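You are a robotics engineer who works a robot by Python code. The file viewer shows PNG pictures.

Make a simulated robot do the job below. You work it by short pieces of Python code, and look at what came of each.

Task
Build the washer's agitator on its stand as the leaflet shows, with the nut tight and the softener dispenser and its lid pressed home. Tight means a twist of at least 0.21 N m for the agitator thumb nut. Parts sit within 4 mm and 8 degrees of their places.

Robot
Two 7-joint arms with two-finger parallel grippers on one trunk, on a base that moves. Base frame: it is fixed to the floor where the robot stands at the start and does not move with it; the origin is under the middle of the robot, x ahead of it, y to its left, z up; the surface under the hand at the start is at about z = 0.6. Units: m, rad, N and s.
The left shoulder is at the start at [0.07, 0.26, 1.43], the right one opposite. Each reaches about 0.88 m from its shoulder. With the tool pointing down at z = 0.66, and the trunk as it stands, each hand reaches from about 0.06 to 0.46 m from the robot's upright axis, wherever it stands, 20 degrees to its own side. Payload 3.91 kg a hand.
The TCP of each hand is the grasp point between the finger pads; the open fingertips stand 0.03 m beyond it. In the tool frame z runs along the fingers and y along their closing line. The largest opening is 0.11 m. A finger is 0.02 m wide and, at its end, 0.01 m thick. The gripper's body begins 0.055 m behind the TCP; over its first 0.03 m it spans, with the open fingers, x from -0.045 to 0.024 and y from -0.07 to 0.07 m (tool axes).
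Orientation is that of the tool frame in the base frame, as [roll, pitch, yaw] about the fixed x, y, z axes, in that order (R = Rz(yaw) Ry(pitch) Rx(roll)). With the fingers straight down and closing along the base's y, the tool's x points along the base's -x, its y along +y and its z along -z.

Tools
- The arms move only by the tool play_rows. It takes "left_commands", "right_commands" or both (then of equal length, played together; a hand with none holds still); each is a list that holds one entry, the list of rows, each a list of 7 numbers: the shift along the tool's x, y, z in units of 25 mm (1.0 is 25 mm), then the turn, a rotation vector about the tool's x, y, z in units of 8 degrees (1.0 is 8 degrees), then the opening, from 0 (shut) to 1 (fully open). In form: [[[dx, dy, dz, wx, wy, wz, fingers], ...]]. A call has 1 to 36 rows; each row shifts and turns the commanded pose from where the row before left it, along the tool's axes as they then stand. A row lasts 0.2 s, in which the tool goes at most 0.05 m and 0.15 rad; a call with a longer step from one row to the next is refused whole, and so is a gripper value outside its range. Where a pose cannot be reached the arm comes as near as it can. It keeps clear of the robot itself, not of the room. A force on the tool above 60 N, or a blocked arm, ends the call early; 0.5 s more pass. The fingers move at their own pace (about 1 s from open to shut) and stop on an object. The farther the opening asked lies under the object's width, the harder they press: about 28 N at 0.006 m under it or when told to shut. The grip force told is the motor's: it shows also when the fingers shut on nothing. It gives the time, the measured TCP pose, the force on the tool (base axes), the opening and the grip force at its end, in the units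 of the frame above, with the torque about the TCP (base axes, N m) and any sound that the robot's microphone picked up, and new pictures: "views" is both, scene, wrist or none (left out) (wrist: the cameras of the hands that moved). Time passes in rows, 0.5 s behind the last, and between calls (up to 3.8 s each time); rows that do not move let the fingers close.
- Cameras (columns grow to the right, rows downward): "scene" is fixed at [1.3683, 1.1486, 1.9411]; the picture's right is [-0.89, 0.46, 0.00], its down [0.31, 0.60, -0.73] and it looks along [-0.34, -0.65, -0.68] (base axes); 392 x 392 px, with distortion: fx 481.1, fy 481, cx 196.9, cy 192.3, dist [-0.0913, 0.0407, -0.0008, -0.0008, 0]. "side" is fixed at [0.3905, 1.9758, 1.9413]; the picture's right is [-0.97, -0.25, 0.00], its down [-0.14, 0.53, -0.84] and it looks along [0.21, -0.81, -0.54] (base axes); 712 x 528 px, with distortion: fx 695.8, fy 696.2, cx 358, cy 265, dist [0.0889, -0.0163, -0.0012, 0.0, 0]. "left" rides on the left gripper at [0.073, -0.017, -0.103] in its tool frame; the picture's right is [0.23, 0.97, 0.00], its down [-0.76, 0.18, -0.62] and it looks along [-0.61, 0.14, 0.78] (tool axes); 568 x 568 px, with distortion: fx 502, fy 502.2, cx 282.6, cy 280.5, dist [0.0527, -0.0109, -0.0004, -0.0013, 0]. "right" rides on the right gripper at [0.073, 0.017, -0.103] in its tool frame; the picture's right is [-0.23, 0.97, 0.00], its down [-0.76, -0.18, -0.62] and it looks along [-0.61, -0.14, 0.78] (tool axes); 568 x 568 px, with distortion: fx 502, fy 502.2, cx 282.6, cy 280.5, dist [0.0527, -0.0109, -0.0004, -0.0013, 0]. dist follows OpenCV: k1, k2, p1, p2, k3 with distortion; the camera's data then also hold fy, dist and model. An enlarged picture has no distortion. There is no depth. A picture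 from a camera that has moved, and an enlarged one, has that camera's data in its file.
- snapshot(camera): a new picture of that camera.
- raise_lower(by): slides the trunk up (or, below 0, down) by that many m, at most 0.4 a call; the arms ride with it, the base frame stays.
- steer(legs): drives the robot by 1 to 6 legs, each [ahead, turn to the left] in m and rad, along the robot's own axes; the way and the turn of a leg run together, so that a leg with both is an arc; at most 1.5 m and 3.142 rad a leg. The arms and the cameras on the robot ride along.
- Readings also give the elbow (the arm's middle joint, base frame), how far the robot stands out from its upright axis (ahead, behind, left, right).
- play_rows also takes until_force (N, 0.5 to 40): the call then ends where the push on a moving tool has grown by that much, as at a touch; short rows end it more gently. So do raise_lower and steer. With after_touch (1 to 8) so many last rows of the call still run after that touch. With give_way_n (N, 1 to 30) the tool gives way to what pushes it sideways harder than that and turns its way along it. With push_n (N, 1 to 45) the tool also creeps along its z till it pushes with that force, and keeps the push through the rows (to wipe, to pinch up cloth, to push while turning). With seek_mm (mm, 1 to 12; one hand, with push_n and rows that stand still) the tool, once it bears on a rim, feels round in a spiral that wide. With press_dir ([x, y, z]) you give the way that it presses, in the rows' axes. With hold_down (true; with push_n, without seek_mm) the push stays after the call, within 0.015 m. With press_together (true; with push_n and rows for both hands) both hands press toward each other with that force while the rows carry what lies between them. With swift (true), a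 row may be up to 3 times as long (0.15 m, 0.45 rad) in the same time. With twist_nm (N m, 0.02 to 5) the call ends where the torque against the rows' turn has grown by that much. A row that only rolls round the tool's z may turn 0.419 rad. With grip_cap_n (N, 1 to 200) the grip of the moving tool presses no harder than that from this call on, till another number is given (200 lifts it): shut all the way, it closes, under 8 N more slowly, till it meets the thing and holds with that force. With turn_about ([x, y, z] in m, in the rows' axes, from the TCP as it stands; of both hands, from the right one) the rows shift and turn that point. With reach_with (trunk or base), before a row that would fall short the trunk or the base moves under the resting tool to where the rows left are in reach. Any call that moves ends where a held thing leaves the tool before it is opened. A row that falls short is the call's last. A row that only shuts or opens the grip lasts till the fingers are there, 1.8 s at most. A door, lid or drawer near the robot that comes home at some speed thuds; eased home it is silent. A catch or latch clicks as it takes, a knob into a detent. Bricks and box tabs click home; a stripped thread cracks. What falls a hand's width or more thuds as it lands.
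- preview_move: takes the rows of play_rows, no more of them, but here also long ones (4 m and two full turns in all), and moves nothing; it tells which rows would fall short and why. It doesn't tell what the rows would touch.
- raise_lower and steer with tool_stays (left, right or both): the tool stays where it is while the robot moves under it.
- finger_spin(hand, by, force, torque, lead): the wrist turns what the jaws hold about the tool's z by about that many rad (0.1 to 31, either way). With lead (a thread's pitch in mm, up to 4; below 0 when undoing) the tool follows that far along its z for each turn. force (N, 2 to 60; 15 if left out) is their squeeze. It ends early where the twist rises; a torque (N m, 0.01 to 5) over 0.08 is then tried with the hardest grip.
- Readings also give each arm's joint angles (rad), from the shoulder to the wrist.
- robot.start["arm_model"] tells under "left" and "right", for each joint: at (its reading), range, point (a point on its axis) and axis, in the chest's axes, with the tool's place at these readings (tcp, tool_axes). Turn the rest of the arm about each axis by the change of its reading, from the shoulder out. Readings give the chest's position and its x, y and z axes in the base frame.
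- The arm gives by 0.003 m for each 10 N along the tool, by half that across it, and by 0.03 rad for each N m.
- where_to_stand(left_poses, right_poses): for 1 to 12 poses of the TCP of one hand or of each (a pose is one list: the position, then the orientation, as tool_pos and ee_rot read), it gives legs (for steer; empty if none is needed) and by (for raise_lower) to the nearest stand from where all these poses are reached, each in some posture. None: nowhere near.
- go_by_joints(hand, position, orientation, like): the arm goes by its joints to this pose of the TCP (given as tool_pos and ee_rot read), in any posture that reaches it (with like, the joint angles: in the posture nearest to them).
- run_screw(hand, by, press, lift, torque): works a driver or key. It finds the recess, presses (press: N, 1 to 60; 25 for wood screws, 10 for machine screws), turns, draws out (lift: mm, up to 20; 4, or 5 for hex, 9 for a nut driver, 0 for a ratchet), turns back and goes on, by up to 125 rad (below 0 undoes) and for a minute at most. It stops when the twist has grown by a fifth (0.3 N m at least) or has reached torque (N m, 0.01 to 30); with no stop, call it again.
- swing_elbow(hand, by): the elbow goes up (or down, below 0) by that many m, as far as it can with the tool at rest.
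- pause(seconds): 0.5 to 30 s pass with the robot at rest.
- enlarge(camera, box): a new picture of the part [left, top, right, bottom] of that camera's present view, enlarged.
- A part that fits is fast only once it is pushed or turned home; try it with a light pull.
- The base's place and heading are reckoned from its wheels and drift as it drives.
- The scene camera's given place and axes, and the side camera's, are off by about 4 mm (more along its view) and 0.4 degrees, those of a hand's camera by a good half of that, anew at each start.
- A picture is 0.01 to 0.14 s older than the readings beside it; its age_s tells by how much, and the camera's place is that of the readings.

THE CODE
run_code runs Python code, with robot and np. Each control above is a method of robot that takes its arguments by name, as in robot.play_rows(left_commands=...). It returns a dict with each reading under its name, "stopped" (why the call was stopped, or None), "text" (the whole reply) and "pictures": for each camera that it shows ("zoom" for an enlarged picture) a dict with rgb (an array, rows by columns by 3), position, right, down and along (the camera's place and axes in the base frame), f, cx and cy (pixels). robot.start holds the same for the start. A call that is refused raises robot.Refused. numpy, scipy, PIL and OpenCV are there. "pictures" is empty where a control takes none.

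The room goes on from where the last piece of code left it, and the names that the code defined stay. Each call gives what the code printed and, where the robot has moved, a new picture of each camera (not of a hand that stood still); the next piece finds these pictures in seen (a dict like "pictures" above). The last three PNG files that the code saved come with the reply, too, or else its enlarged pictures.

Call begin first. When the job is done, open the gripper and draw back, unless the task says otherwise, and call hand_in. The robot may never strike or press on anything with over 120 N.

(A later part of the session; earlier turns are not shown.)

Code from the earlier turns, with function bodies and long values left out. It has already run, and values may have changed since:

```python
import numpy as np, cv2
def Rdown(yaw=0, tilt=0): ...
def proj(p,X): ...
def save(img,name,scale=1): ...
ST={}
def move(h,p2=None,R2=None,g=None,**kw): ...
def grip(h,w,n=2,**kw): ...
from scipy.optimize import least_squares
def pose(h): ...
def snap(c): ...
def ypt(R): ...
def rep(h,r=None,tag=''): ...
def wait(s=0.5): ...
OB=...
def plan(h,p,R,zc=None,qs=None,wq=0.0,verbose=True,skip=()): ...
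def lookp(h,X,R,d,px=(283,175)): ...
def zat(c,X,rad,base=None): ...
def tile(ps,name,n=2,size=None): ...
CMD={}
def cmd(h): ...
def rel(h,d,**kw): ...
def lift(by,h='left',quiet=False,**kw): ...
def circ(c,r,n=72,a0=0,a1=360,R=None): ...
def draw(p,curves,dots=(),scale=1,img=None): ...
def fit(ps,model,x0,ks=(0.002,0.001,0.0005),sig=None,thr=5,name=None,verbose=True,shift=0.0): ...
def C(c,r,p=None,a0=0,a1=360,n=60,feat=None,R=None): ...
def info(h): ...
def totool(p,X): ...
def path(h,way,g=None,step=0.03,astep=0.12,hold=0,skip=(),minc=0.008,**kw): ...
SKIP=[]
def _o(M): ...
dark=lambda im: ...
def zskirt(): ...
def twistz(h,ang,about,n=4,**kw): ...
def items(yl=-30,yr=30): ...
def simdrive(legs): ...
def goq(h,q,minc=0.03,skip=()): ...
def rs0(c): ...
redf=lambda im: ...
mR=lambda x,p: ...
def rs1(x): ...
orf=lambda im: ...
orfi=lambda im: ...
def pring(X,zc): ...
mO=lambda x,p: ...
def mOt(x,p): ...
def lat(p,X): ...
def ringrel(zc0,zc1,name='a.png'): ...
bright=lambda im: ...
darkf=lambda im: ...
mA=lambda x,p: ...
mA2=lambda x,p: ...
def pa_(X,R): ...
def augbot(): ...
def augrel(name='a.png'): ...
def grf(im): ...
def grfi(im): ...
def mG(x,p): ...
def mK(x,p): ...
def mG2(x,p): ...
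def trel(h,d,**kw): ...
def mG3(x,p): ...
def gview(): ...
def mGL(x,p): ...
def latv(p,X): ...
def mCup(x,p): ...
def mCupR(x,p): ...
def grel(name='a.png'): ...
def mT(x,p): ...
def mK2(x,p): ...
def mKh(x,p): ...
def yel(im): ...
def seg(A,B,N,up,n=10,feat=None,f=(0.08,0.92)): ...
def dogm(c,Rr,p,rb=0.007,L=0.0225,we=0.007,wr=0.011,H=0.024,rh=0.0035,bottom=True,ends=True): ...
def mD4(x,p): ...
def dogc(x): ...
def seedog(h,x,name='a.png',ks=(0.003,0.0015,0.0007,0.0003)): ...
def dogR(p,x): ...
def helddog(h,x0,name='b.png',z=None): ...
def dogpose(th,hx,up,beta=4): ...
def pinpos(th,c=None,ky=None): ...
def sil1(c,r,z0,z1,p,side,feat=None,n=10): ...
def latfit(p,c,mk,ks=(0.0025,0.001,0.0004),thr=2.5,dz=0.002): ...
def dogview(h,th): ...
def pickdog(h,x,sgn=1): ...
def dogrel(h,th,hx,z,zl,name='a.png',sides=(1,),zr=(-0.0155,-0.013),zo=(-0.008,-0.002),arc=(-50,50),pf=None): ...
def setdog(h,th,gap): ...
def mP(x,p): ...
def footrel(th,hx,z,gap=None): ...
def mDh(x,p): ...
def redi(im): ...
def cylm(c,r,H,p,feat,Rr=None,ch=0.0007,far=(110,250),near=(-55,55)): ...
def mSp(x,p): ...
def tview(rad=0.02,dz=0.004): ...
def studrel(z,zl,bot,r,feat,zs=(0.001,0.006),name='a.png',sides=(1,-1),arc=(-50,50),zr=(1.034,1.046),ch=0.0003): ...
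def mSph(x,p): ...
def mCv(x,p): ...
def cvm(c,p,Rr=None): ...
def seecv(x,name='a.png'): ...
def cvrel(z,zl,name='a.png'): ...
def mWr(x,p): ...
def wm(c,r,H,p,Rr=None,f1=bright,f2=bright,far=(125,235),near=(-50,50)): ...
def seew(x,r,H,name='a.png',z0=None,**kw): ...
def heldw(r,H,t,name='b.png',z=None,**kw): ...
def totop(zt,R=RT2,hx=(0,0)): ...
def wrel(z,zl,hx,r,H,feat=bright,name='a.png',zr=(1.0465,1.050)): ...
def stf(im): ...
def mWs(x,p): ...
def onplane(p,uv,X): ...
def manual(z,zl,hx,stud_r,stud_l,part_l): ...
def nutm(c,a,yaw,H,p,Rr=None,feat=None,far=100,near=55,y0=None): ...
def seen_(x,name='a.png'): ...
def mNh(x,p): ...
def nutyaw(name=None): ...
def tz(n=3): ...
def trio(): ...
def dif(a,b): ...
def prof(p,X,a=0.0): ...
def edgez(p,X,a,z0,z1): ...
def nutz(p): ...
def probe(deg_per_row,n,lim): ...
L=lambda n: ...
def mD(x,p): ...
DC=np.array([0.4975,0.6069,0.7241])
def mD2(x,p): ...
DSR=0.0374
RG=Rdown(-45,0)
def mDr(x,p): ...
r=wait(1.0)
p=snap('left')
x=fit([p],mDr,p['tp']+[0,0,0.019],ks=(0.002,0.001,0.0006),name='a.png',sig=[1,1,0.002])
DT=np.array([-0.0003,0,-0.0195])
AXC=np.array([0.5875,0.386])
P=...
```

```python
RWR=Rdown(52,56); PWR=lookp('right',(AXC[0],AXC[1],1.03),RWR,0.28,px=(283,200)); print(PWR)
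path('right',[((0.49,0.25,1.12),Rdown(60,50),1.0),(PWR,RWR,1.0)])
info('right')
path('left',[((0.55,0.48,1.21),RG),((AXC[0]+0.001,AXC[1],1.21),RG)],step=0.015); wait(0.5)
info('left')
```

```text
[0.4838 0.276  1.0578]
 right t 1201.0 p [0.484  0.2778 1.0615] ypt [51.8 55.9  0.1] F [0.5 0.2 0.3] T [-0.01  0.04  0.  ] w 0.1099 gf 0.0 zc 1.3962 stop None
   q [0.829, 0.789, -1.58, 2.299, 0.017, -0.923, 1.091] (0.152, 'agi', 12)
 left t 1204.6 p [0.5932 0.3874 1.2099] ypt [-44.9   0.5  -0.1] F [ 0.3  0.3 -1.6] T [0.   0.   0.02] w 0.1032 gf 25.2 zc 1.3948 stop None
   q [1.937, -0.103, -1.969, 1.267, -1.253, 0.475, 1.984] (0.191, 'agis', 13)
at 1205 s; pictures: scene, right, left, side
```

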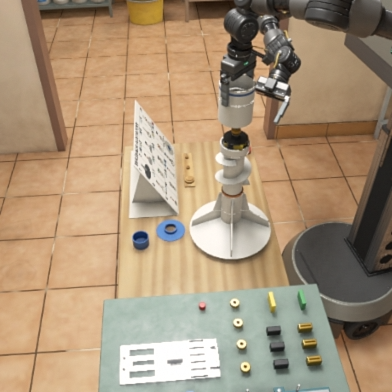

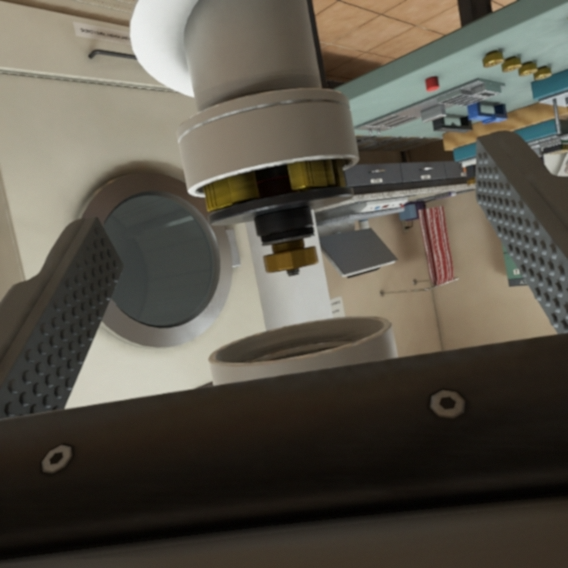

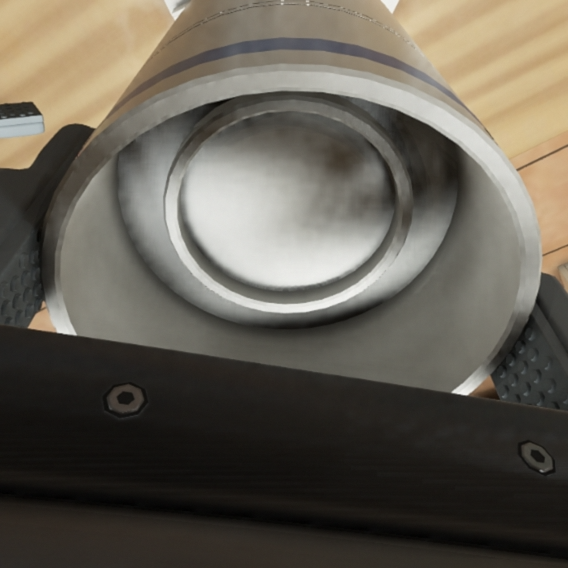

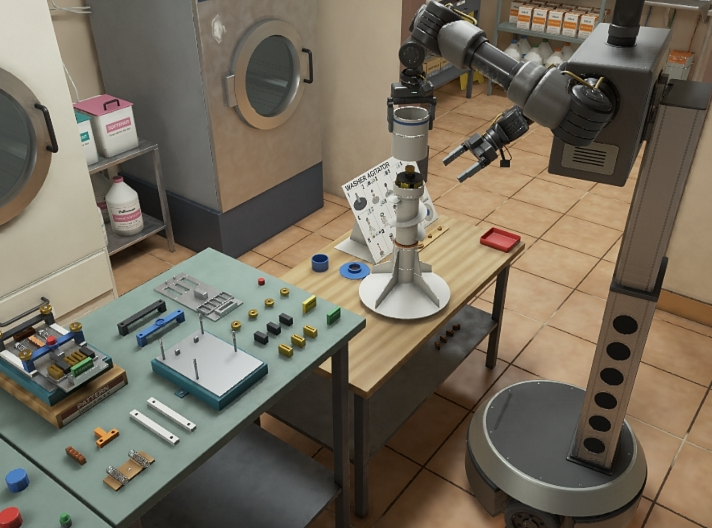

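```python
SKIP[:]=['agi','agis','agi3']
CMD.pop('left',None)
move('left',(AXC[0]+0.0005,AXC[1],1.195),RG,step=0.005); wait(0.5)
pu=zat('right',(AXC[0],AXC[1],1.07),0.07)
move('left',(AXC[0]+0.0005,AXC[1],1.152),RG,step=0.005,until_force=3); wait(0.5)
def views3(z=1.03,rad=0.07):
    return [zat('right',(AXC[0],AXC[1],z),rad),zat('side',(AXC[0],AXC[1],z),0.1),zat('scene',(AXC[0],AXC[1],z),0.085)]
V=views3()
def dbot():
    P,R=pose('left'); return P+R@(DT+[0,0,0.124])
b_=dbot(); print(b_)
ims=[draw(p,[circ(b_,0.0516),circ((AXC[0],AXC[1],1.017),0.047)]) for p in V]
tile([pu['rgb'],ims[0]],'a.png'); save(ims[1],'b.png'); save(ims[2],'c.png',1.5)
```

```text
left t 1206.3 p [0.5875 0.3872 1.1966] ypt [-45.   -0.5  -0. ] F [-0.5 -0.2 -1.3] T [-0.03 -0.02  0.02] w 0.1032 gf 25.8 zc 1.3954 stop None
 left t 1209.0 p [0.5862 0.386  1.1529] ypt [-45.   -0.5  -0. ] F [-0.4  0.1 -1.6] T [-0.   -0.02 -0.03] w 0.1032 gf 25.5 zc 1.3966 stop None
[0.5858 0.3864 1.0486]
at 1210 s; pictures: scene, left, side, a.png, b.png, c.png
```

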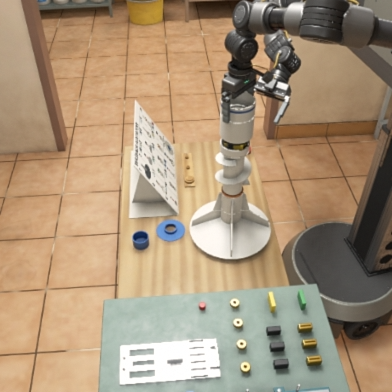

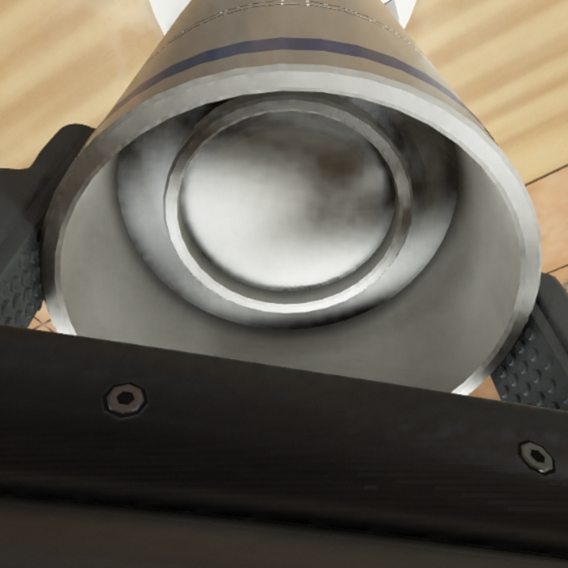

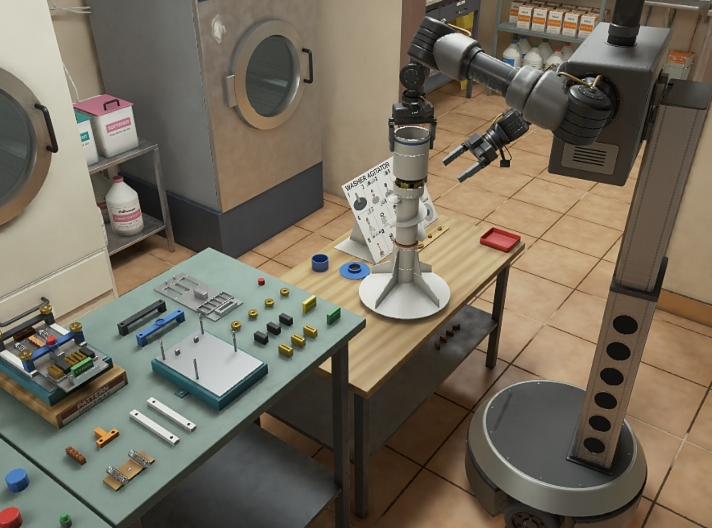

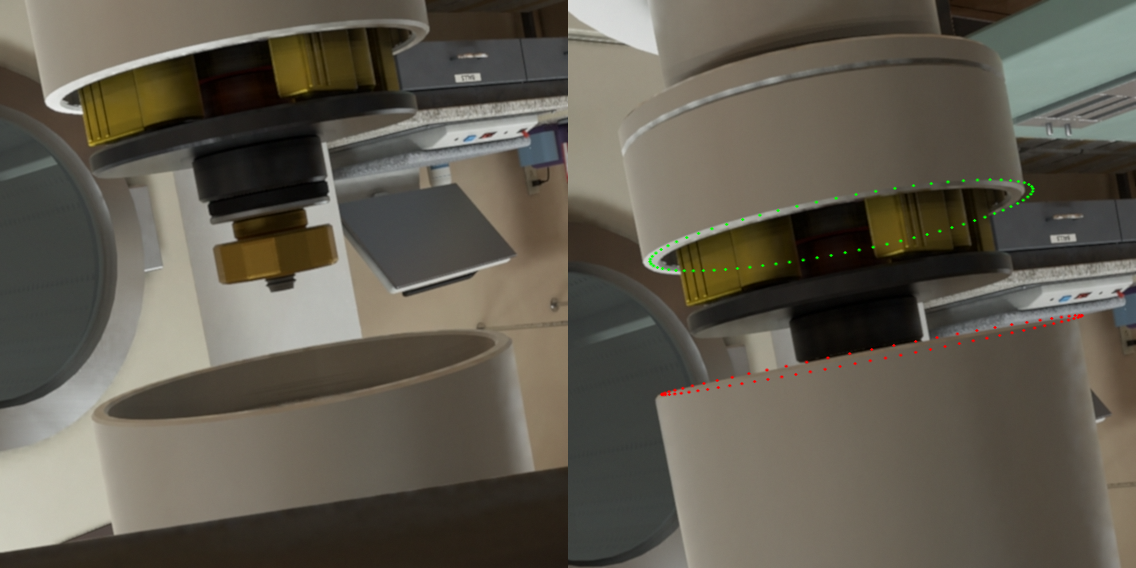

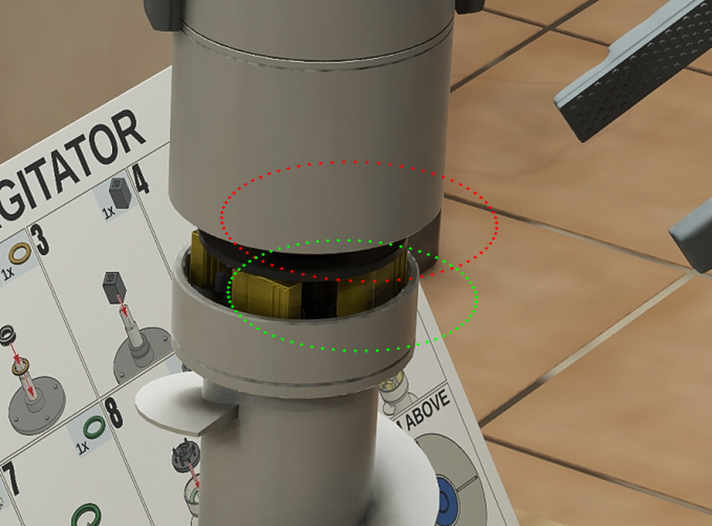

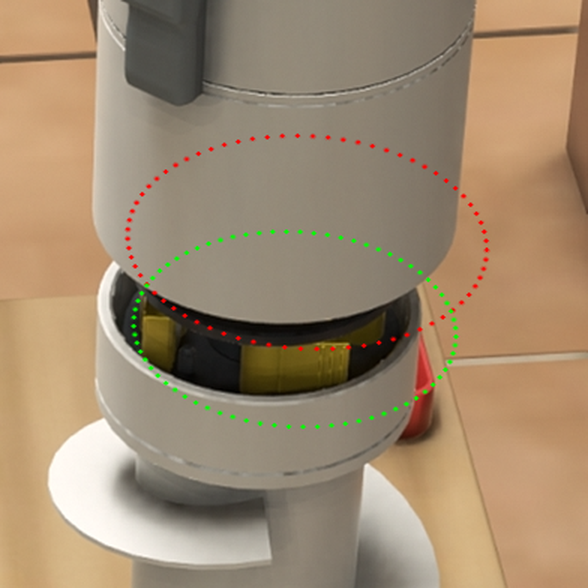

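```python
def silm(c,r,z0,z1,p,n=14,ax=None):
    c=np.array(c,float); d=(p['position']-c)[:2]; L=np.linalg.norm(d); o=np.arctan2(d[1],d[0]); a=np.arccos(r/L)
    P=[];N=[]
    for s in(1,-1):
        nn=np.array([np.cos(o+s*a),np.sin(o+s*a),0])
        for z in np.linspace(z0,z1,n):
            P.append(c+nn*r+(np.array([0,0,1.]) if ax is None else ax)*z); N.append(nn)
    P=np.array(P);N=np.array(N)
    return (P,(N,np.tile([0,0,1.],(len(P),1))))
def latof(p,c):
    d=np.array(c)-p['position']; d[2]=0; d/=np.linalg.norm(d); return np.array([-d[1],d[0],0]),d
OFF={}
def relfit(V,b_,cz=1.017,zs=(0.002,0.03),cs=(-0.026,-0.003),ks=(0.003,0.0015,0.0008)):
    rows=[];ims=[];out=[]
    for i,p in enumerate(V):
        c0=np.array([AXC[0],AXC[1],cz]); l,d=latof(p,c0); o=OFF.get(i,np.zeros(2))
        def m1(x,p):
            c=c0+l*x[0]+[0,0,x[1]]
            return [silm(c,0.047+x[2],cs[0],cs[1],p),C(c+[0,0,-0.0345],0.047+x[2],p,-60,60,n=20)]
        x1=fit([p],m1,[o[0],o[1],0],ks=ks,thr=2,sig=[1,1,0.0005],verbose=False); im=fit.ims[0]
        OFF[i]=x1[:2]
        def m2(x,p):
            c=b_+l*x[0]+[0,0,x[1]]
            return [silm(c,0.0516+x[2],zs[0],zs[1],p),C(c,0.0516+x[2],p,-60,60,n=20)]
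        x2=fit([p],m2,[x1[0]*0.9,x1[1],0],ks=ks,thr=2,sig=[1,1,0.0005],verbose=False)
        ims.append(draw(p,[m[0] for m in m1(x1,p)+m2(x2,p)]))
        e=(b_+l*x2[0]-c0-l*x1[0])@l
        print(i,'lat dir',np.round(l[:2],2),'cup',np.round(x1*1e3,1),'disp',np.round(x2*1e3,1),'offset mm %.2f'%(e*1e3),'gap %.1f'%((b_[2]+x2[1]-cz-x1[1])*1e3))
        rows.append((l[:2],e))
    A=np.array([r[0] for r in rows]); y=np.array([r[1] for r in rows])
    e=np.linalg.lstsq(A,y,rcond=None)[0]; print('disp - cup',np.round(e*1e3,2),'res',np.round((A@e-y)*1e3,2))
    relfit.ims=ims
    return e
# rough offsets of the fixed cameras from the picture
def guess(i,uv,X):
    p=V[i]; l,d=latof(p,X); f=lambda x:proj(p,np.array(X)+l*x[0]+[0,0,x[1]])-uv
    OFF[i]=least_squares(f,[0,0]).x
c0=np.array([AXC[0],AXC[1],1.017])
guess(1,np.array([296,267.]),c0); guess(2,np.array([260,298.])/1.5,c0); OFF[0]=np.array([0.001,0]); print(OFF)
e=relfit(V,b_)
save(relfit.ims[0],'a.png'); save(relfit.ims[1],'b.png'); save(relfit.ims[2],'c.png',1.5)
```

```text
{1: array([0.0215, 0.0104]), 2: array([0.0104, 0.0095]), 0: array([0.001, 0.   ])}
0 lat dir [-0.71  0.71] cup [-1.9  0.4 -0.1] disp [-1.6  0.2  0.3] offset mm 1.73 gap 31.4
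1 lat dir [0.85 0.53] cup [21.7 13.4 -0.5] disp [20.6 10.1 -0.3] offset mm -2.28 gap 28.3
2 lat dir [ 0.98 -0.18] cup [10.6 10.9  0.1] disp [10.2  8.6  0.5] offset mm -2.16 gap 29.3
disp - cup [-2.44 -0.19] res [-0.14  0.11 -0.2 ]
at 1210 s; pictures: a.png, b.png, c.png
```

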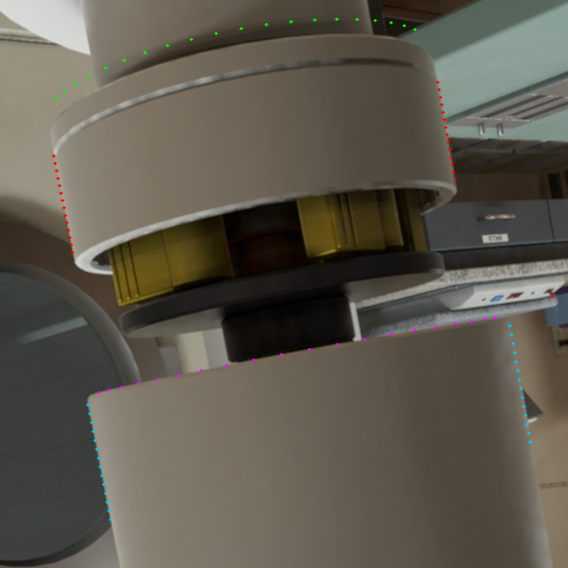

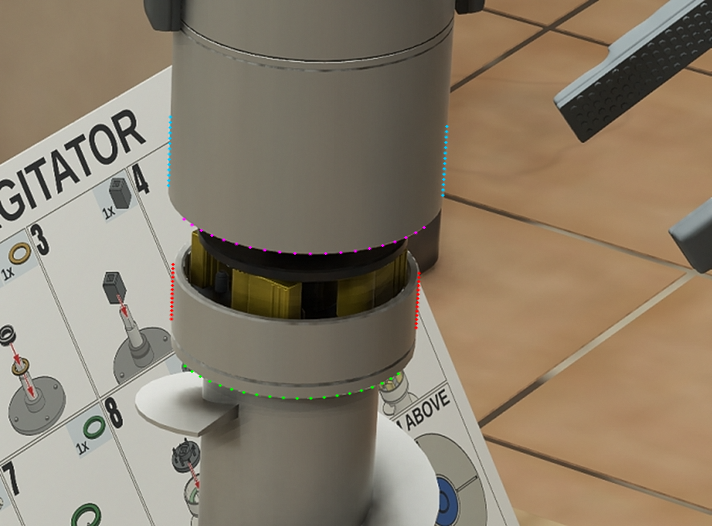

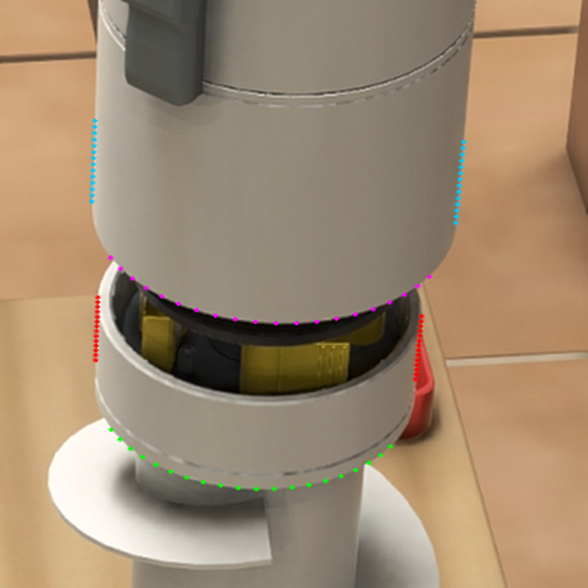

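```python
import re
def relfit(V,b_,cz=1.017,zs=(0.002,0.03),cs=(-0.025,-0.004),ks=(0.002,0.001,0.0006),cb=-0.031):
    rows=[];ims=[];out=[]
    for i,p in enumerate(V):
        c0=np.array([AXC[0],AXC[1],cz]); l,d=latof(p,c0); o=OFF.get(i,np.zeros(2))
        def m1(x,p):
            c=c0+l*x[0]+[0,0,x[1]]
            return [silm(c,0.047+x[2],cs[0],cs[1],p),C(c+[0,0,cb],0.047+x[2],p,-60,60,n=20)]
        x1=fit([p],m1,[o[0],o[1],0],ks=ks,thr=2,sig=[1,1,0.0005],verbose=False); im=fit.ims[0]
        OFF[i]=x1[:2]
        def m2(x,p):
            c=b_+l*x[0]+[0,0,x[1]]
            return [silm(c,0.0516+x[2],zs[0],zs[1],p),C(c,0.0516+x[2],p,-60,60,n=20)]
        o2=OFF.get((i,2),np.array([x1[0],x1[1]]))
        x2=fit([p],m2,[o2[0],o2[1],0],ks=ks,thr=2,sig=[1,1,0.0005],verbose=False); OFF[(i,2)]=x2[:2]
        ims.append(draw(p,[m[0] for m in m1(x1,p)+m2(x2,p)]))
        e=(b_+l*x2[0]-c0-l*x1[0])@l
        print(i,'lat dir',np.round(l[:2],2),'cup',np.round(x1*1e3,1),'disp',np.round(x2*1e3,1),'offset mm %.2f'%(e*1e3),'gap %.1f'%((b_[2]+x2[1]-cz-x1[1])*1e3))
        rows.append((l[:2],e))
    A=np.array([r[0] for r in rows]); y=np.array([r[1] for r in rows])
    e=np.linalg.lstsq(A,y,rcond=None)[0]; print('disp - cup',np.round(e*1e3,2),'res',np.round((A@e-y)*1e3,2))
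    relfit.ims=ims
    return e
OFF.update({0:np.array([-0.0019,0]),1:np.array([0.0217,0.010]),2:np.array([0.0106,0.008]),(0,2):np.array([-0.0016,0.0002]),(1,2):np.array([0.0206,0.0101]),(2,2):np.array([0.0102,0.0086])})
P,R=cmd('left'); print(P,ypt(R))
R2=Rdown(-45,0.3)
P2=P+R@[0,0,0.1045]-R2@[0,0,0.1045]+[0.0024,0.0002,0]
move('left',P2,R2)
rel('left',(0,0,-0.026),step=0.004,until_force=3); wait(0.5)
V=views3(1.015); b_=dbot(); print(b_)
e=relfit(V,b_)
save(relfit.ims[0],'a.png'); save(relfit.ims[1],'b.png'); save(relfit.ims[2],'c.png',1.5)
```

```text
[0.588 0.386 1.152] [-45.  -0.   0.]
 left t 1210.0 p [0.5895 0.3857 1.1528] ypt [-45.   -0.1   0.2] F [-0.3 -0.7 -1.5] T [-0.   -0.02  0.02] w 0.1032 gf 25.4 zc 1.3966 stop None
 left t 1211.8 p [0.5901 0.386  1.1267] ypt [-45.   -0.1   0.2] F [-1.4 -0.3 -1.4] T [ 0.02 -0.03 -0.01] w 0.1032 gf 25.6 zc 1.3966 stop None
[0.5901 0.3861 1.0224]
0 lat dir [-0.71  0.71] cup [-1.9 -0.  -0.1] disp [ 0.1 -0.1  0.3] offset mm 0.20 gap 5.4
1 lat dir [0.85 0.53] cup [21.6 10.  -0.5] disp [20.2  9.5  0. ] offset mm 0.88 gap 4.8
2 lat dir [ 0.98 -0.18] cup [10.6  7.5  0.2] disp [8.8 7.8 0.5] offset mm 0.83 gap 5.7
disp - cup [0.73 0.77] res [-0.17  0.15 -0.25]
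at 1212 s; pictures: scene, left, side, a.png, b.png, c.png
```

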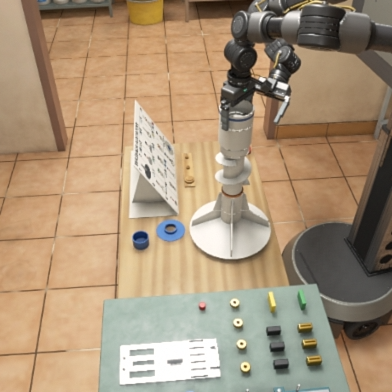

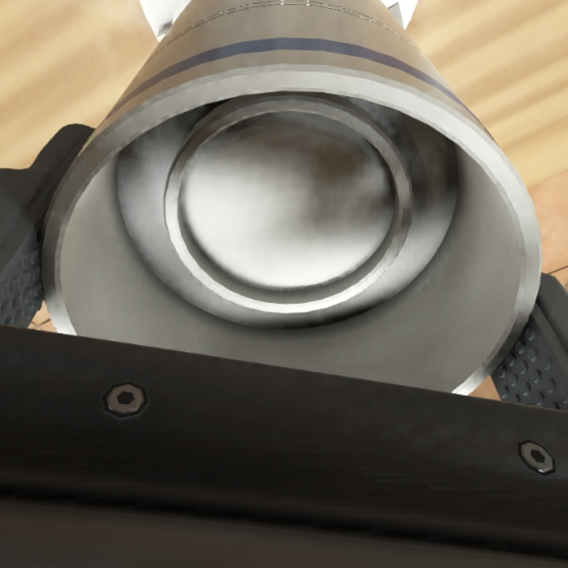

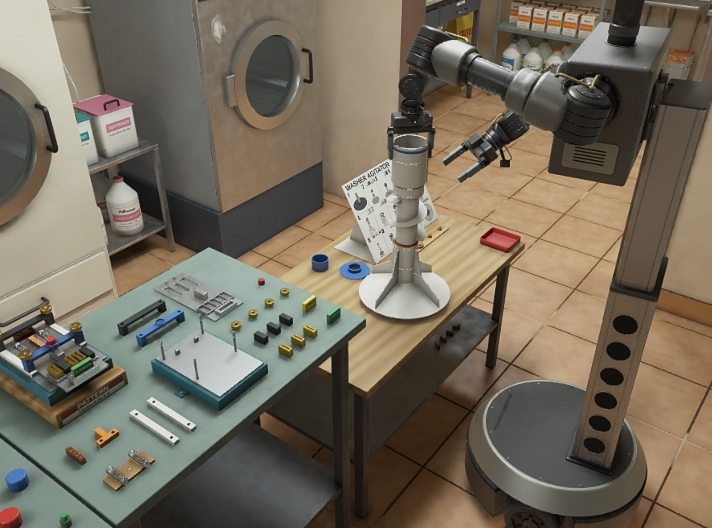

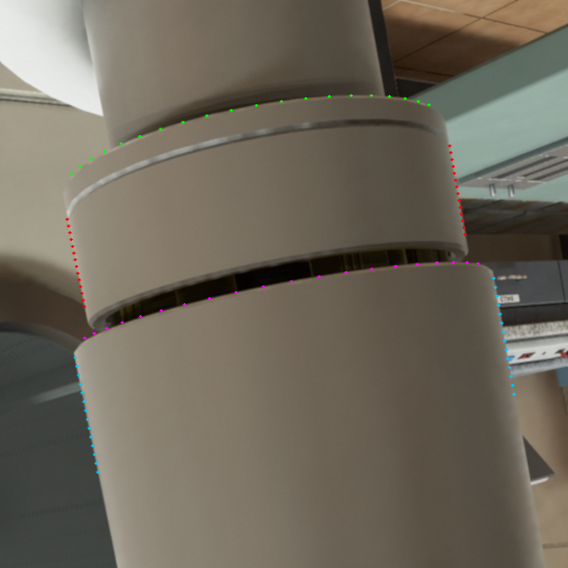

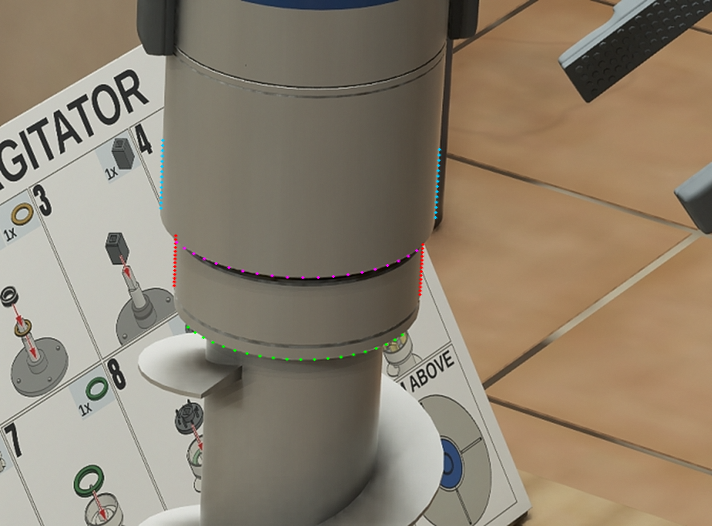

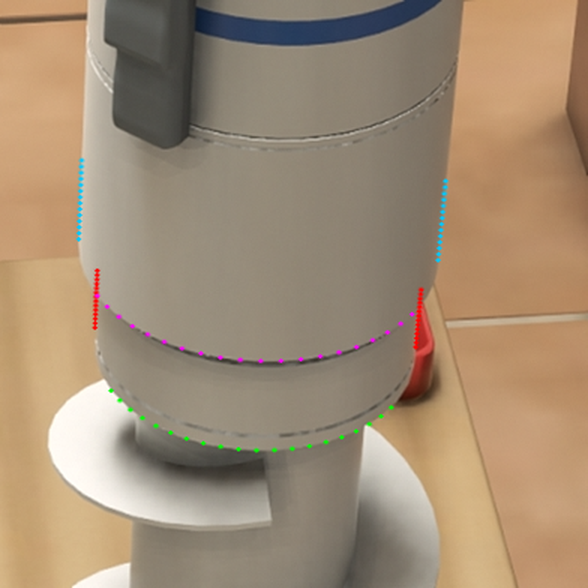

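```python
rel('left',(-0.0005,-0.0006,0))
r=rel('left',(0,0,-0.028),step=0.002,until_force=5); r=wait(0.6); rep('left',r)
V=views3(1.015); b_=dbot(); print(b_)
e=relfit(V,b_,cs=(-0.029,-0.02))
save(relfit.ims[0],'a.png'); save(relfit.ims[1],'b.png')
```

```text
left t 1212.7 p [0.5873 0.3863 1.1273] ypt [-45.   -0.1   0.2] F [-0. -1. -2.] T [ 0.01 -0.02 -0.03] w 0.1032 gf 25.5 zc 1.3966 stop None
 left t 1215.7 p [0.5885 0.3857 1.1076] ypt [-45.   -0.    0.1] F [-0.  -0.8 -3.2] T [-0.01  0.02  0.  ] w 0.1032 gf 25.4 zc 1.3966 stop stopped in row 12 (left hand): the force on the tool changed by as much as was asked; the commanded pose now lies on the row's line, as far along as the tool got
   > heard: snap
   > stopped in row 12 (left hand): the force on the tool changed by as much as was asked; the commanded pose now lies on the row's line, as far along as the tool got
 left t 1216.3 p [0.5885 0.3857 1.1077] ypt [-45.   -0.    0.2] F [-0.  -0.2 -2.5] T [-0.04  0.08  0.  ] w 0.1032 gf 25.4 zc 1.3966 stop None
   > left_mean force: [0.01, 0.48, -1.73]
   > right_mean force: [-0.07, -0.05, -0.04]
[0.589  0.3858 1.0032]
0 lat dir [-0.71  0.71] cup [-1.6 -0.3 -0.4] disp [-0.5  0.3  0.5] offset mm -0.15 gap -13.2
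1 lat dir [0.85 0.53] cup [21.1 10.1 -0.4] disp [19.9 10.3 -0.1] offset mm -0.17 gap -13.6
2 lat dir [ 0.98 -0.18] cup [9.6 9.4 2. ] disp [9.  8.6 0.5] offset mm 0.84 gap -14.6
disp - cup [ 0.33 -0.33] res [-0.32  0.27 -0.46]
at 1216 s; pictures: scene, left, side, a.png, b.png
```

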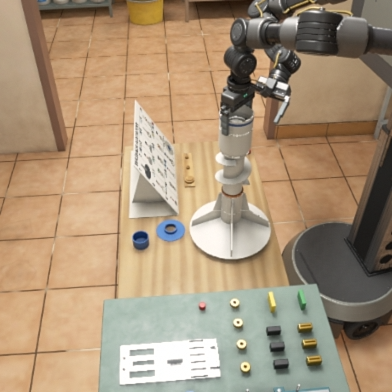

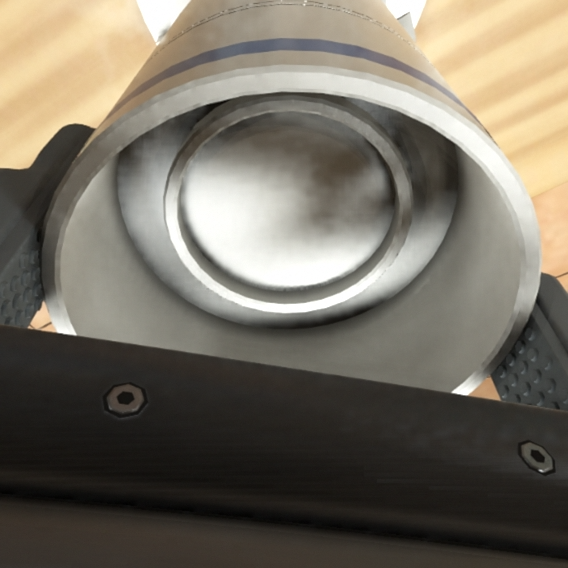

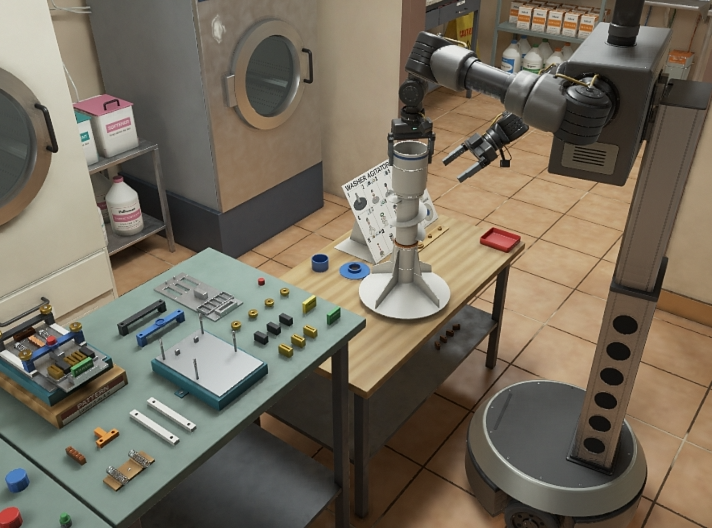

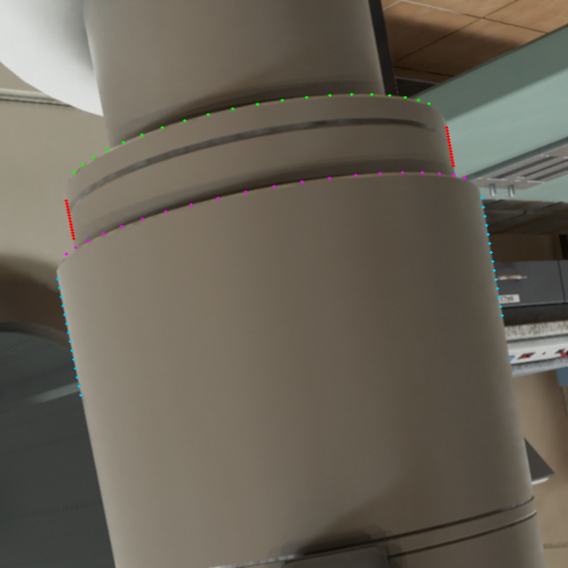

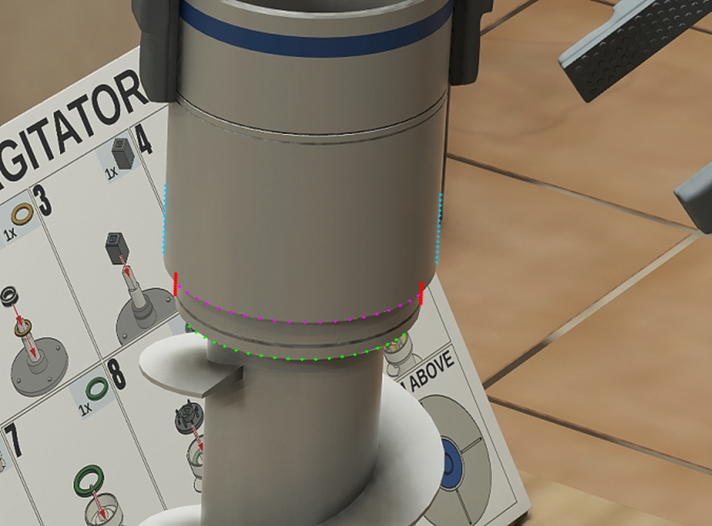

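```python
r=rel('left',(0,0,-0.012),step=0.001,until_force=20); r=wait(0.6); rep('left',r)
V=views3(1.015); b_=dbot(); print(b_)
e=relfit(V[:2],b_,cs=(-0.029,-0.02))
save(relfit.ims[0],'a.png')
```

```text
left t 1218.8 p [0.5889 0.3867 1.1086] ypt [-45.   -0.    0.1] F [-0.5 -1.   0.1] T [-0.08  0.12  0.  ] w 0.1032 gf 25.7 zc 1.3964 stop stopped in row 10 (left hand): the force on the tool changed by as much as was asked; the commanded pose now lies on the row's line, as far along as the tool got
   > stopped in row 10 (left hand): the force on the tool changed by as much as was asked; the commanded pose now lies on the row's line, as far along as the tool got
 left t 1219.4 p [0.5885 0.3868 1.1086] ypt [-45.   -0.    0.1] F [-0.3 -0.9  0. ] T [-0.12  0.11 -0.03] w 0.1032 gf 25.8 zc 1.3966 stop None
   > left_mean force: [0.01, -0.02, 0.93]
   > right_mean force: [-0.13, -0.02, 0.21]
[0.5888 0.3867 1.0041]
0 lat dir [-0.71  0.71] cup [-1.4 -0.  -0.5] disp [-1.1 -0.5  0.5] offset mm -0.12 gap -13.3
1 lat dir [0.85 0.53] cup [21.9  9.9 -0.3] disp [20.3  9.6 -0.1] offset mm -0.19 gap -13.2
disp - cup [-0.08 -0.25] res [ 0. -0.]
at 1219 s; pictures: scene, side, a.png
```

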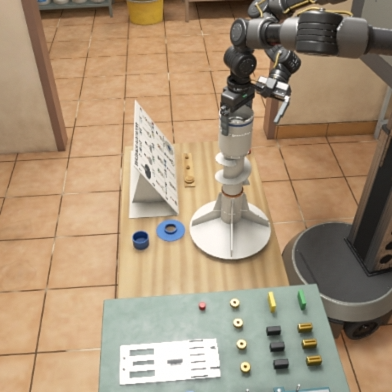

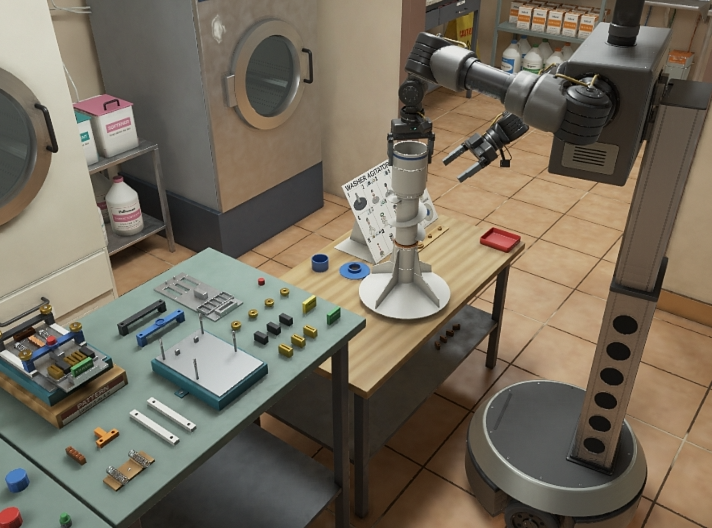

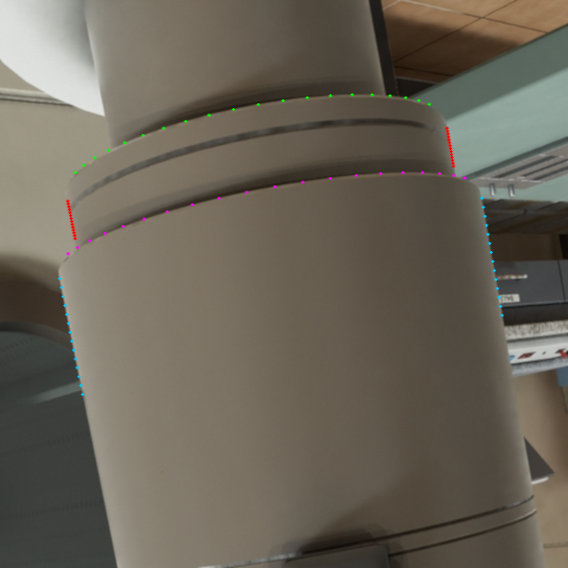

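```python
grip('left',0.11,5)
r=rel('left',(0,0,0.075),step=0.006,until_force=3); wait(0.5)
p=snap('left')
x=fit([p],lambda x,p:[C(np.array([x[0],x[1],x[2]]),0.0516,p,70,290,n=60),C(np.array([x[0],x[1],x[2]-DSR]),0.0333,p,100,260,n=30,feat=darkf)],[0.5885,0.386,1.1275],ks=(0.002,0.001,0.0006),name='a.png',sig=[1,1,0.002])
DTOP=x.copy()
OB['agi']=('c',np.array([0.5872,0.3862]),0.06,0.6,1.13); OB.pop('agis')
```

```text
left t 1220.8 p [0.5871 0.3854 1.1057] ypt [-45.   -0.    0.1] F [0.3 0.2 0.5] T [-0.03  0.03 -0.03] w 0.1101 gf 0.0 zc 1.3966 stop None
   > left_mean force: [0.01, -0.03, 0.28]
   > right_mean force: [0.01, -0.17, 0.07]
 left t 1224.2 p [0.5874 0.3852 1.182 ] ypt [-45.   -0.    0.1] F [ 0.5 -1.   0.2] T [0.   0.02 0.  ] w 0.1101 gf 0.1 zc 1.3966 stop None
fit [0.58936, 0.38655, 1.12756] n 90 med 0.086 mm inl 0.97
at 1225 s; pictures: scene, left, side, a.png
```

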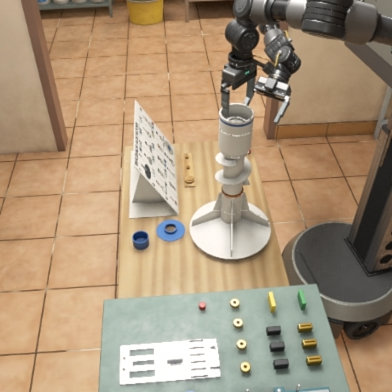

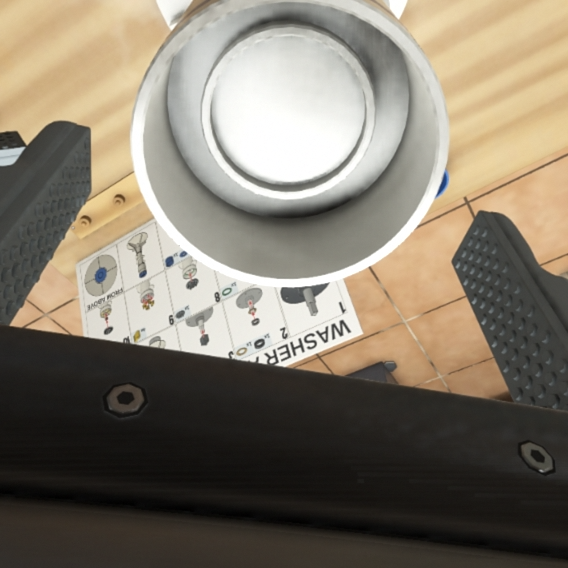

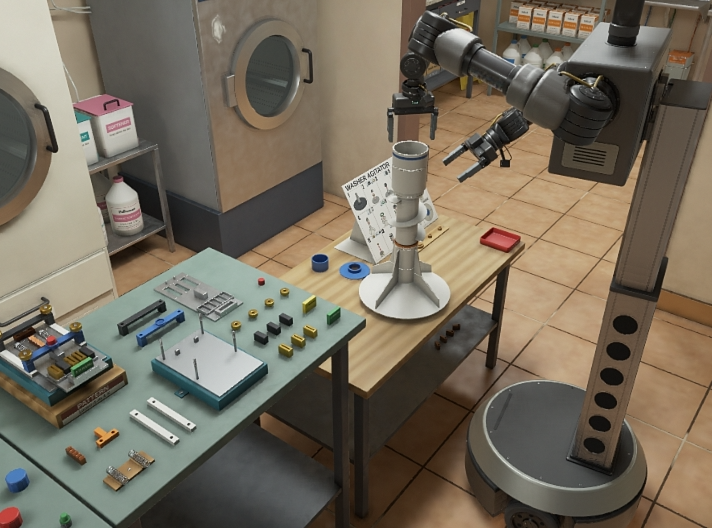

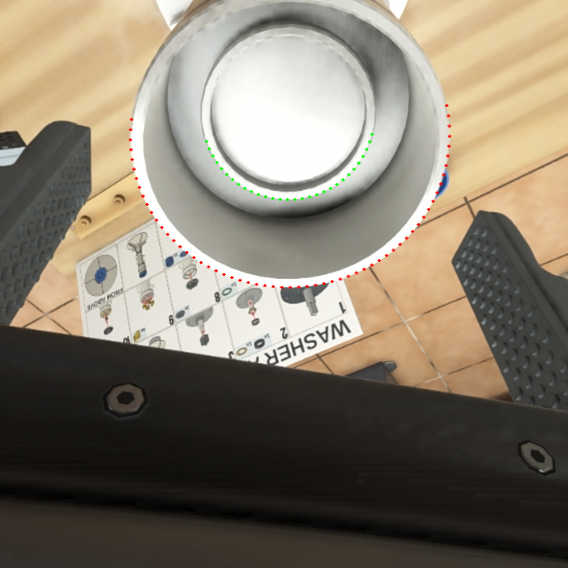

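```python
print([k for k in ST.keys()])
for k in ST:
    if 'stand' in k or 'robot' in k: print(k,ST[k])
SKIP[:]=['agi']
path('left',[((0.55,0.48,1.20),RG),((0.50,0.58,1.19),RG)],step=0.02)
SKIP[:]=[]
path('right',[((0.47,0.20,1.12),Rdown(65,48))])
path('left',[((0.53,0.60,1.08),Rdown(-35,25))])
info('left'); wait(0.5)
p=zat('left',(0.87,0.385,0.62),0.13); save(p['rgb'],'a.png'); PB=[p]
```

```text
'stopped in leg 2', '5.72 times; it has an f, cx and cy of its own', '1.81 times; it has an f, cx and cy of its own', '2.06 times; it has an f, cx and cy of its own', '1.80 times; it has an f, cx and cy of its own', '1.88 times; it has an f, cx and cy of its own', '2.82 times; it has an f, cx and cy of its own', '3.07 times; it has an f, cx and cy of its own', '2.57 times; it has an f, cx and cy of its own', '2.90 times; it has an f, cx and cy of its own', '2.83 times; it has an f, cx and cy of its own', '2.14 times; it has an f, cx and cy of its own', '2.50 times; it has an f, cx and cy of its own', '2.38 times; it has an f, cx and cy of its own', '1.61 times; it has an f, cx and cy of its own', '8.68 times; it has an f, cx and cy of its own', '2.45 times; it has an f, cx and cy of its own', '2.39 times; it has an f, cx and cy of its own', '5.80 times; it has an f, cx and cy of its own', '2.08 times; it has an f, cx and cy of its own', '1.32 times; it has an f, cx and cy of its own', '1.47 times; it has an f, cx and cy of its own', '1.50 times; it has an f, cx and cy of its own', 'stopped in row 33 (right hand)', '8.19 times; it has an f, cx and cy of its own', '1.48 times; it has an f, cx and cy of its own', '2.65 times; it has an f, cx and cy of its own', '2.10 times; it has an f, cx and cy of its own', '1.05 times; it has an f, cx and cy of its own', '2.07 times; it has an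 f, cx and cy of its own', '3.65 times; it has an f, cx and cy of its own', '3.06 times; it has an f, cx and cy of its own', '7.81 times; it has an f, cx and cy of its own', 'stopped in row 30 (left hand)', '6.79 times; it has an f, cx and cy of its own', '2.30 times; it has an f, cx and cy of its own', '2.25 times; it has an f, cx and cy of its own', '3.08 times; it has an f, cx and cy of its own', '2.28 times; it has an f, cx and cy of its own', '2.31 times; it has an f, cx and cy of its own', '2.32 times; it has an f, cx and cy of its own', '2.34 times; it has an f, cx and cy of its own', '2.33 times; it has an f, cx and cy of its own', '1.95 times; it has an f, cx and cy of its own', '1.68 times; it has an f, cx and cy of its own', '1.67 times; it has an f, cx and cy of its own', '3.23 times; it has an f, cx and cy of its own', '3.20 times; it has an f, cx and cy of its own', 'stopped in row 4 (right hand)', '1.51 times; it has an f, cx and cy of its own', '3.22 times; it has an f, cx and cy of its own', 'stopped in row 3 (right hand)', '2.19 times; it has an f, cx and cy of its own', '2.00 times; it has an f, cx and cy of its own', 'stopped in row 7 (right hand)', '3.01 times; it has an f, cx and cy of its own', '1.83 times; it has an f, cx and cy of its own', '3.45 times; it has an f, cx and cy of its own', 'stopped in row 9 (right hand)', '1.62 times; it has an f, cx and cy of its own', 'stopped in row 5 (right hand)', '1.90 times; it has an f, cx and cy of its own', '3.69 times; it has an f, cx and cy of its own', '3.98 times; it has an f, cx and cy of its own', '4.31 times; it has an f, cx and cy of its own', '3.18 times; it has an f, cx and cy of its own', '3.40 times; it has an f, cx and cy of its own', '2.40 times; it has an f, cx and cy of its own', '5.47 times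; it has an f, cx and cy of its own', '6.86 times; it has an f, cx and cy of its own', 'stopped in row 11 (right hand)', '2.75 times; it has an f, cx and cy of its own', '4.25 times; it has an f, cx and cy of its own', '3.41 times; it has an f, cx and cy of its own', '3.43 times; it has an f, cx and cy of its own', '3.09 times; it has an f, cx and cy of its own', '6.77 times; it has an f, cx and cy of its own', '3.04 times; it has an f, cx and cy of its own', '2.09 times; it has an f, cx and cy of its own', '12.87 times; it has an f, cx and cy of its own', '10.72 times; it has an f, cx and cy of its own', '2.77 times; it has an f, cx and cy of its own', '4.01 times; it has an f, cx and cy of its own', '3.37 times; it has an f, cx and cy of its own', '3.11 times; it has an f, cx and cy of its own', '3.35 times; it has an f, cx and cy of its own', '5.98 times; it has an f, cx and cy of its own', '3.03 times; it has an f, cx and cy of its own', '5.93 times; it has an f, cx and cy of its own', 'stopped in row 13 (left hand)', '6.68 times; it has an f, cx and cy of its own', '4.96 times; it has an f, cx and cy of its own', '4.12 times; it has an f, cx and cy of its own', '4.35 times; it has an f, cx and cy of its own', '15.98 times; it has an f, cx and cy of its own', '8.37 times; it has an f, cx and cy of its own', '3.34 times; it has an f, cx and cy of its own', '6.25 times; it has an f, cx and cy of its own', '2.36 times; it has an f, cx and cy of its own', '4.99 times; it has an f, cx and cy of its own', '3.77 times; it has an f, cx and cy of its own', '4.37 times; it has an f, cx and cy of its own', '4.20 times; it has an f, cx and cy of its own', '4.06 times; it has an f, cx and cy of its own', '8.24 times; it has an f, cx and cy of its own', '4.05 times; it has an f, cx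 and cy of its own', '4.03 times; it has an f, cx and cy of its own', '2.12 times; it has an f, cx and cy of its own', '3.60 times; it has an f, cx and cy of its own', '3.63 times; it has an f, cx and cy of its own', '3.62 times; it has an f, cx and cy of its own', 'stopped in row 10 (right hand)', '1.55 times; it has an f, cx and cy of its own', '2.15 times; it has an f, cx and cy of its own', '3.29 times; it has an f, cx and cy of its own', '4.13 times; it has an f, cx and cy of its own', '4.19 times; it has an f, cx and cy of its own', '6.88 times; it has an f, cx and cy of its own', '6.35 times; it has an f, cx and cy of its own', '4.58 times; it has an f, cx and cy of its own', '4.09 times; it has an f, cx and cy of its own', '3.82 times; it has an f, cx and cy of its own', '8.76 times; it has an f, cx and cy of its own', '3.79 times; it has an f, cx and cy of its own', '3.58 times; it has an f, cx and cy of its own', '7.48 times; it has an f, cx and cy of its own', '3.52 times; it has an f, cx and cy of its own', '3.33 times; it has an f, cx and cy of its own', '6.42 times; it has an f, cx and cy of its own', '4.55 times; it has an f, cx and cy of its own', '9.37 times; it has an f, cx and cy of its own', '7.58 times; it has an f, cx and cy of its own', '3.53 times; it has an f, cx and cy of its own', '2.78 times; it has an f, cx and cy of its own', '6.05 times; it has an f, cx and cy of its own', '5.29 times; it has an f, cx and cy of its own', '3.84 times; it has an f, cx and cy of its own', '3.83 times; it has an f, cx and cy of its own', '3.78 times; it has an f, cx and cy of its own', '3.71 times; it has an f, cx and cy of its own', 'stopped in row 13 (right hand)', '3.55 times; it has an f, cx and cy of its own', '3.50 times; it has an f, cx and cy of its own',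 '7.49 times; it has an f, cx and cy of its own', 'fingers rolled', 'strokes', '3.49 times; it has an f, cx and cy of its own', '7.69 times; it has an f, cx and cy of its own', '7.68 times; it has an f, cx and cy of its own', '2.16 times; it has an f, cx and cy of its own', '1.38 times; it has an f, cx and cy of its own', '1.57 times; it has an f, cx and cy of its own', '1.58 times; it has an f, cx and cy of its own', '7.84 times; it has an f, cx and cy of its own', '7.22 times; it has an f, cx and cy of its own', '7.87 times; it has an f, cx and cy of its own', 'heard', 'stopped in row 10 (left hand)']
robot x, y, heading [0.1481, 0.2551, -0.224]
stands out [0.621, 0.284, 0.323, 0.573]
 left t 1227.6 p [0.4991 0.5798 1.1881] ypt [-45.    0.1   0.1] F [ 0.4 -0.1 -0.2] T [ 0.06  0.02 -0.02] w 0.1101 gf 0.0 zc 1.3956 stop None
 right t 1228.9 p [0.4693 0.1995 1.1195] ypt [64.6 48.3 -0.1] F [0.1 0.3 0.1] T [ 0.01 -0.02  0.03] w 0.1099 gf 0.1 zc 1.3967 stop None
 left t 1230.4 p [0.5295 0.5997 1.0784] ypt [-35.   24.9   0. ] F [-0.   0.1  1. ] T [ 0.02  0.03 -0.01] w 0.1101 gf 0.0 zc 1.3963 stop None
   q [1.681, 0.724, -2.044, 1.948, -0.759, -0.229, 1.915] (0.119, 'agi', 10)
at 1231 s; pictures: scene, right, left, side, a.png
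```

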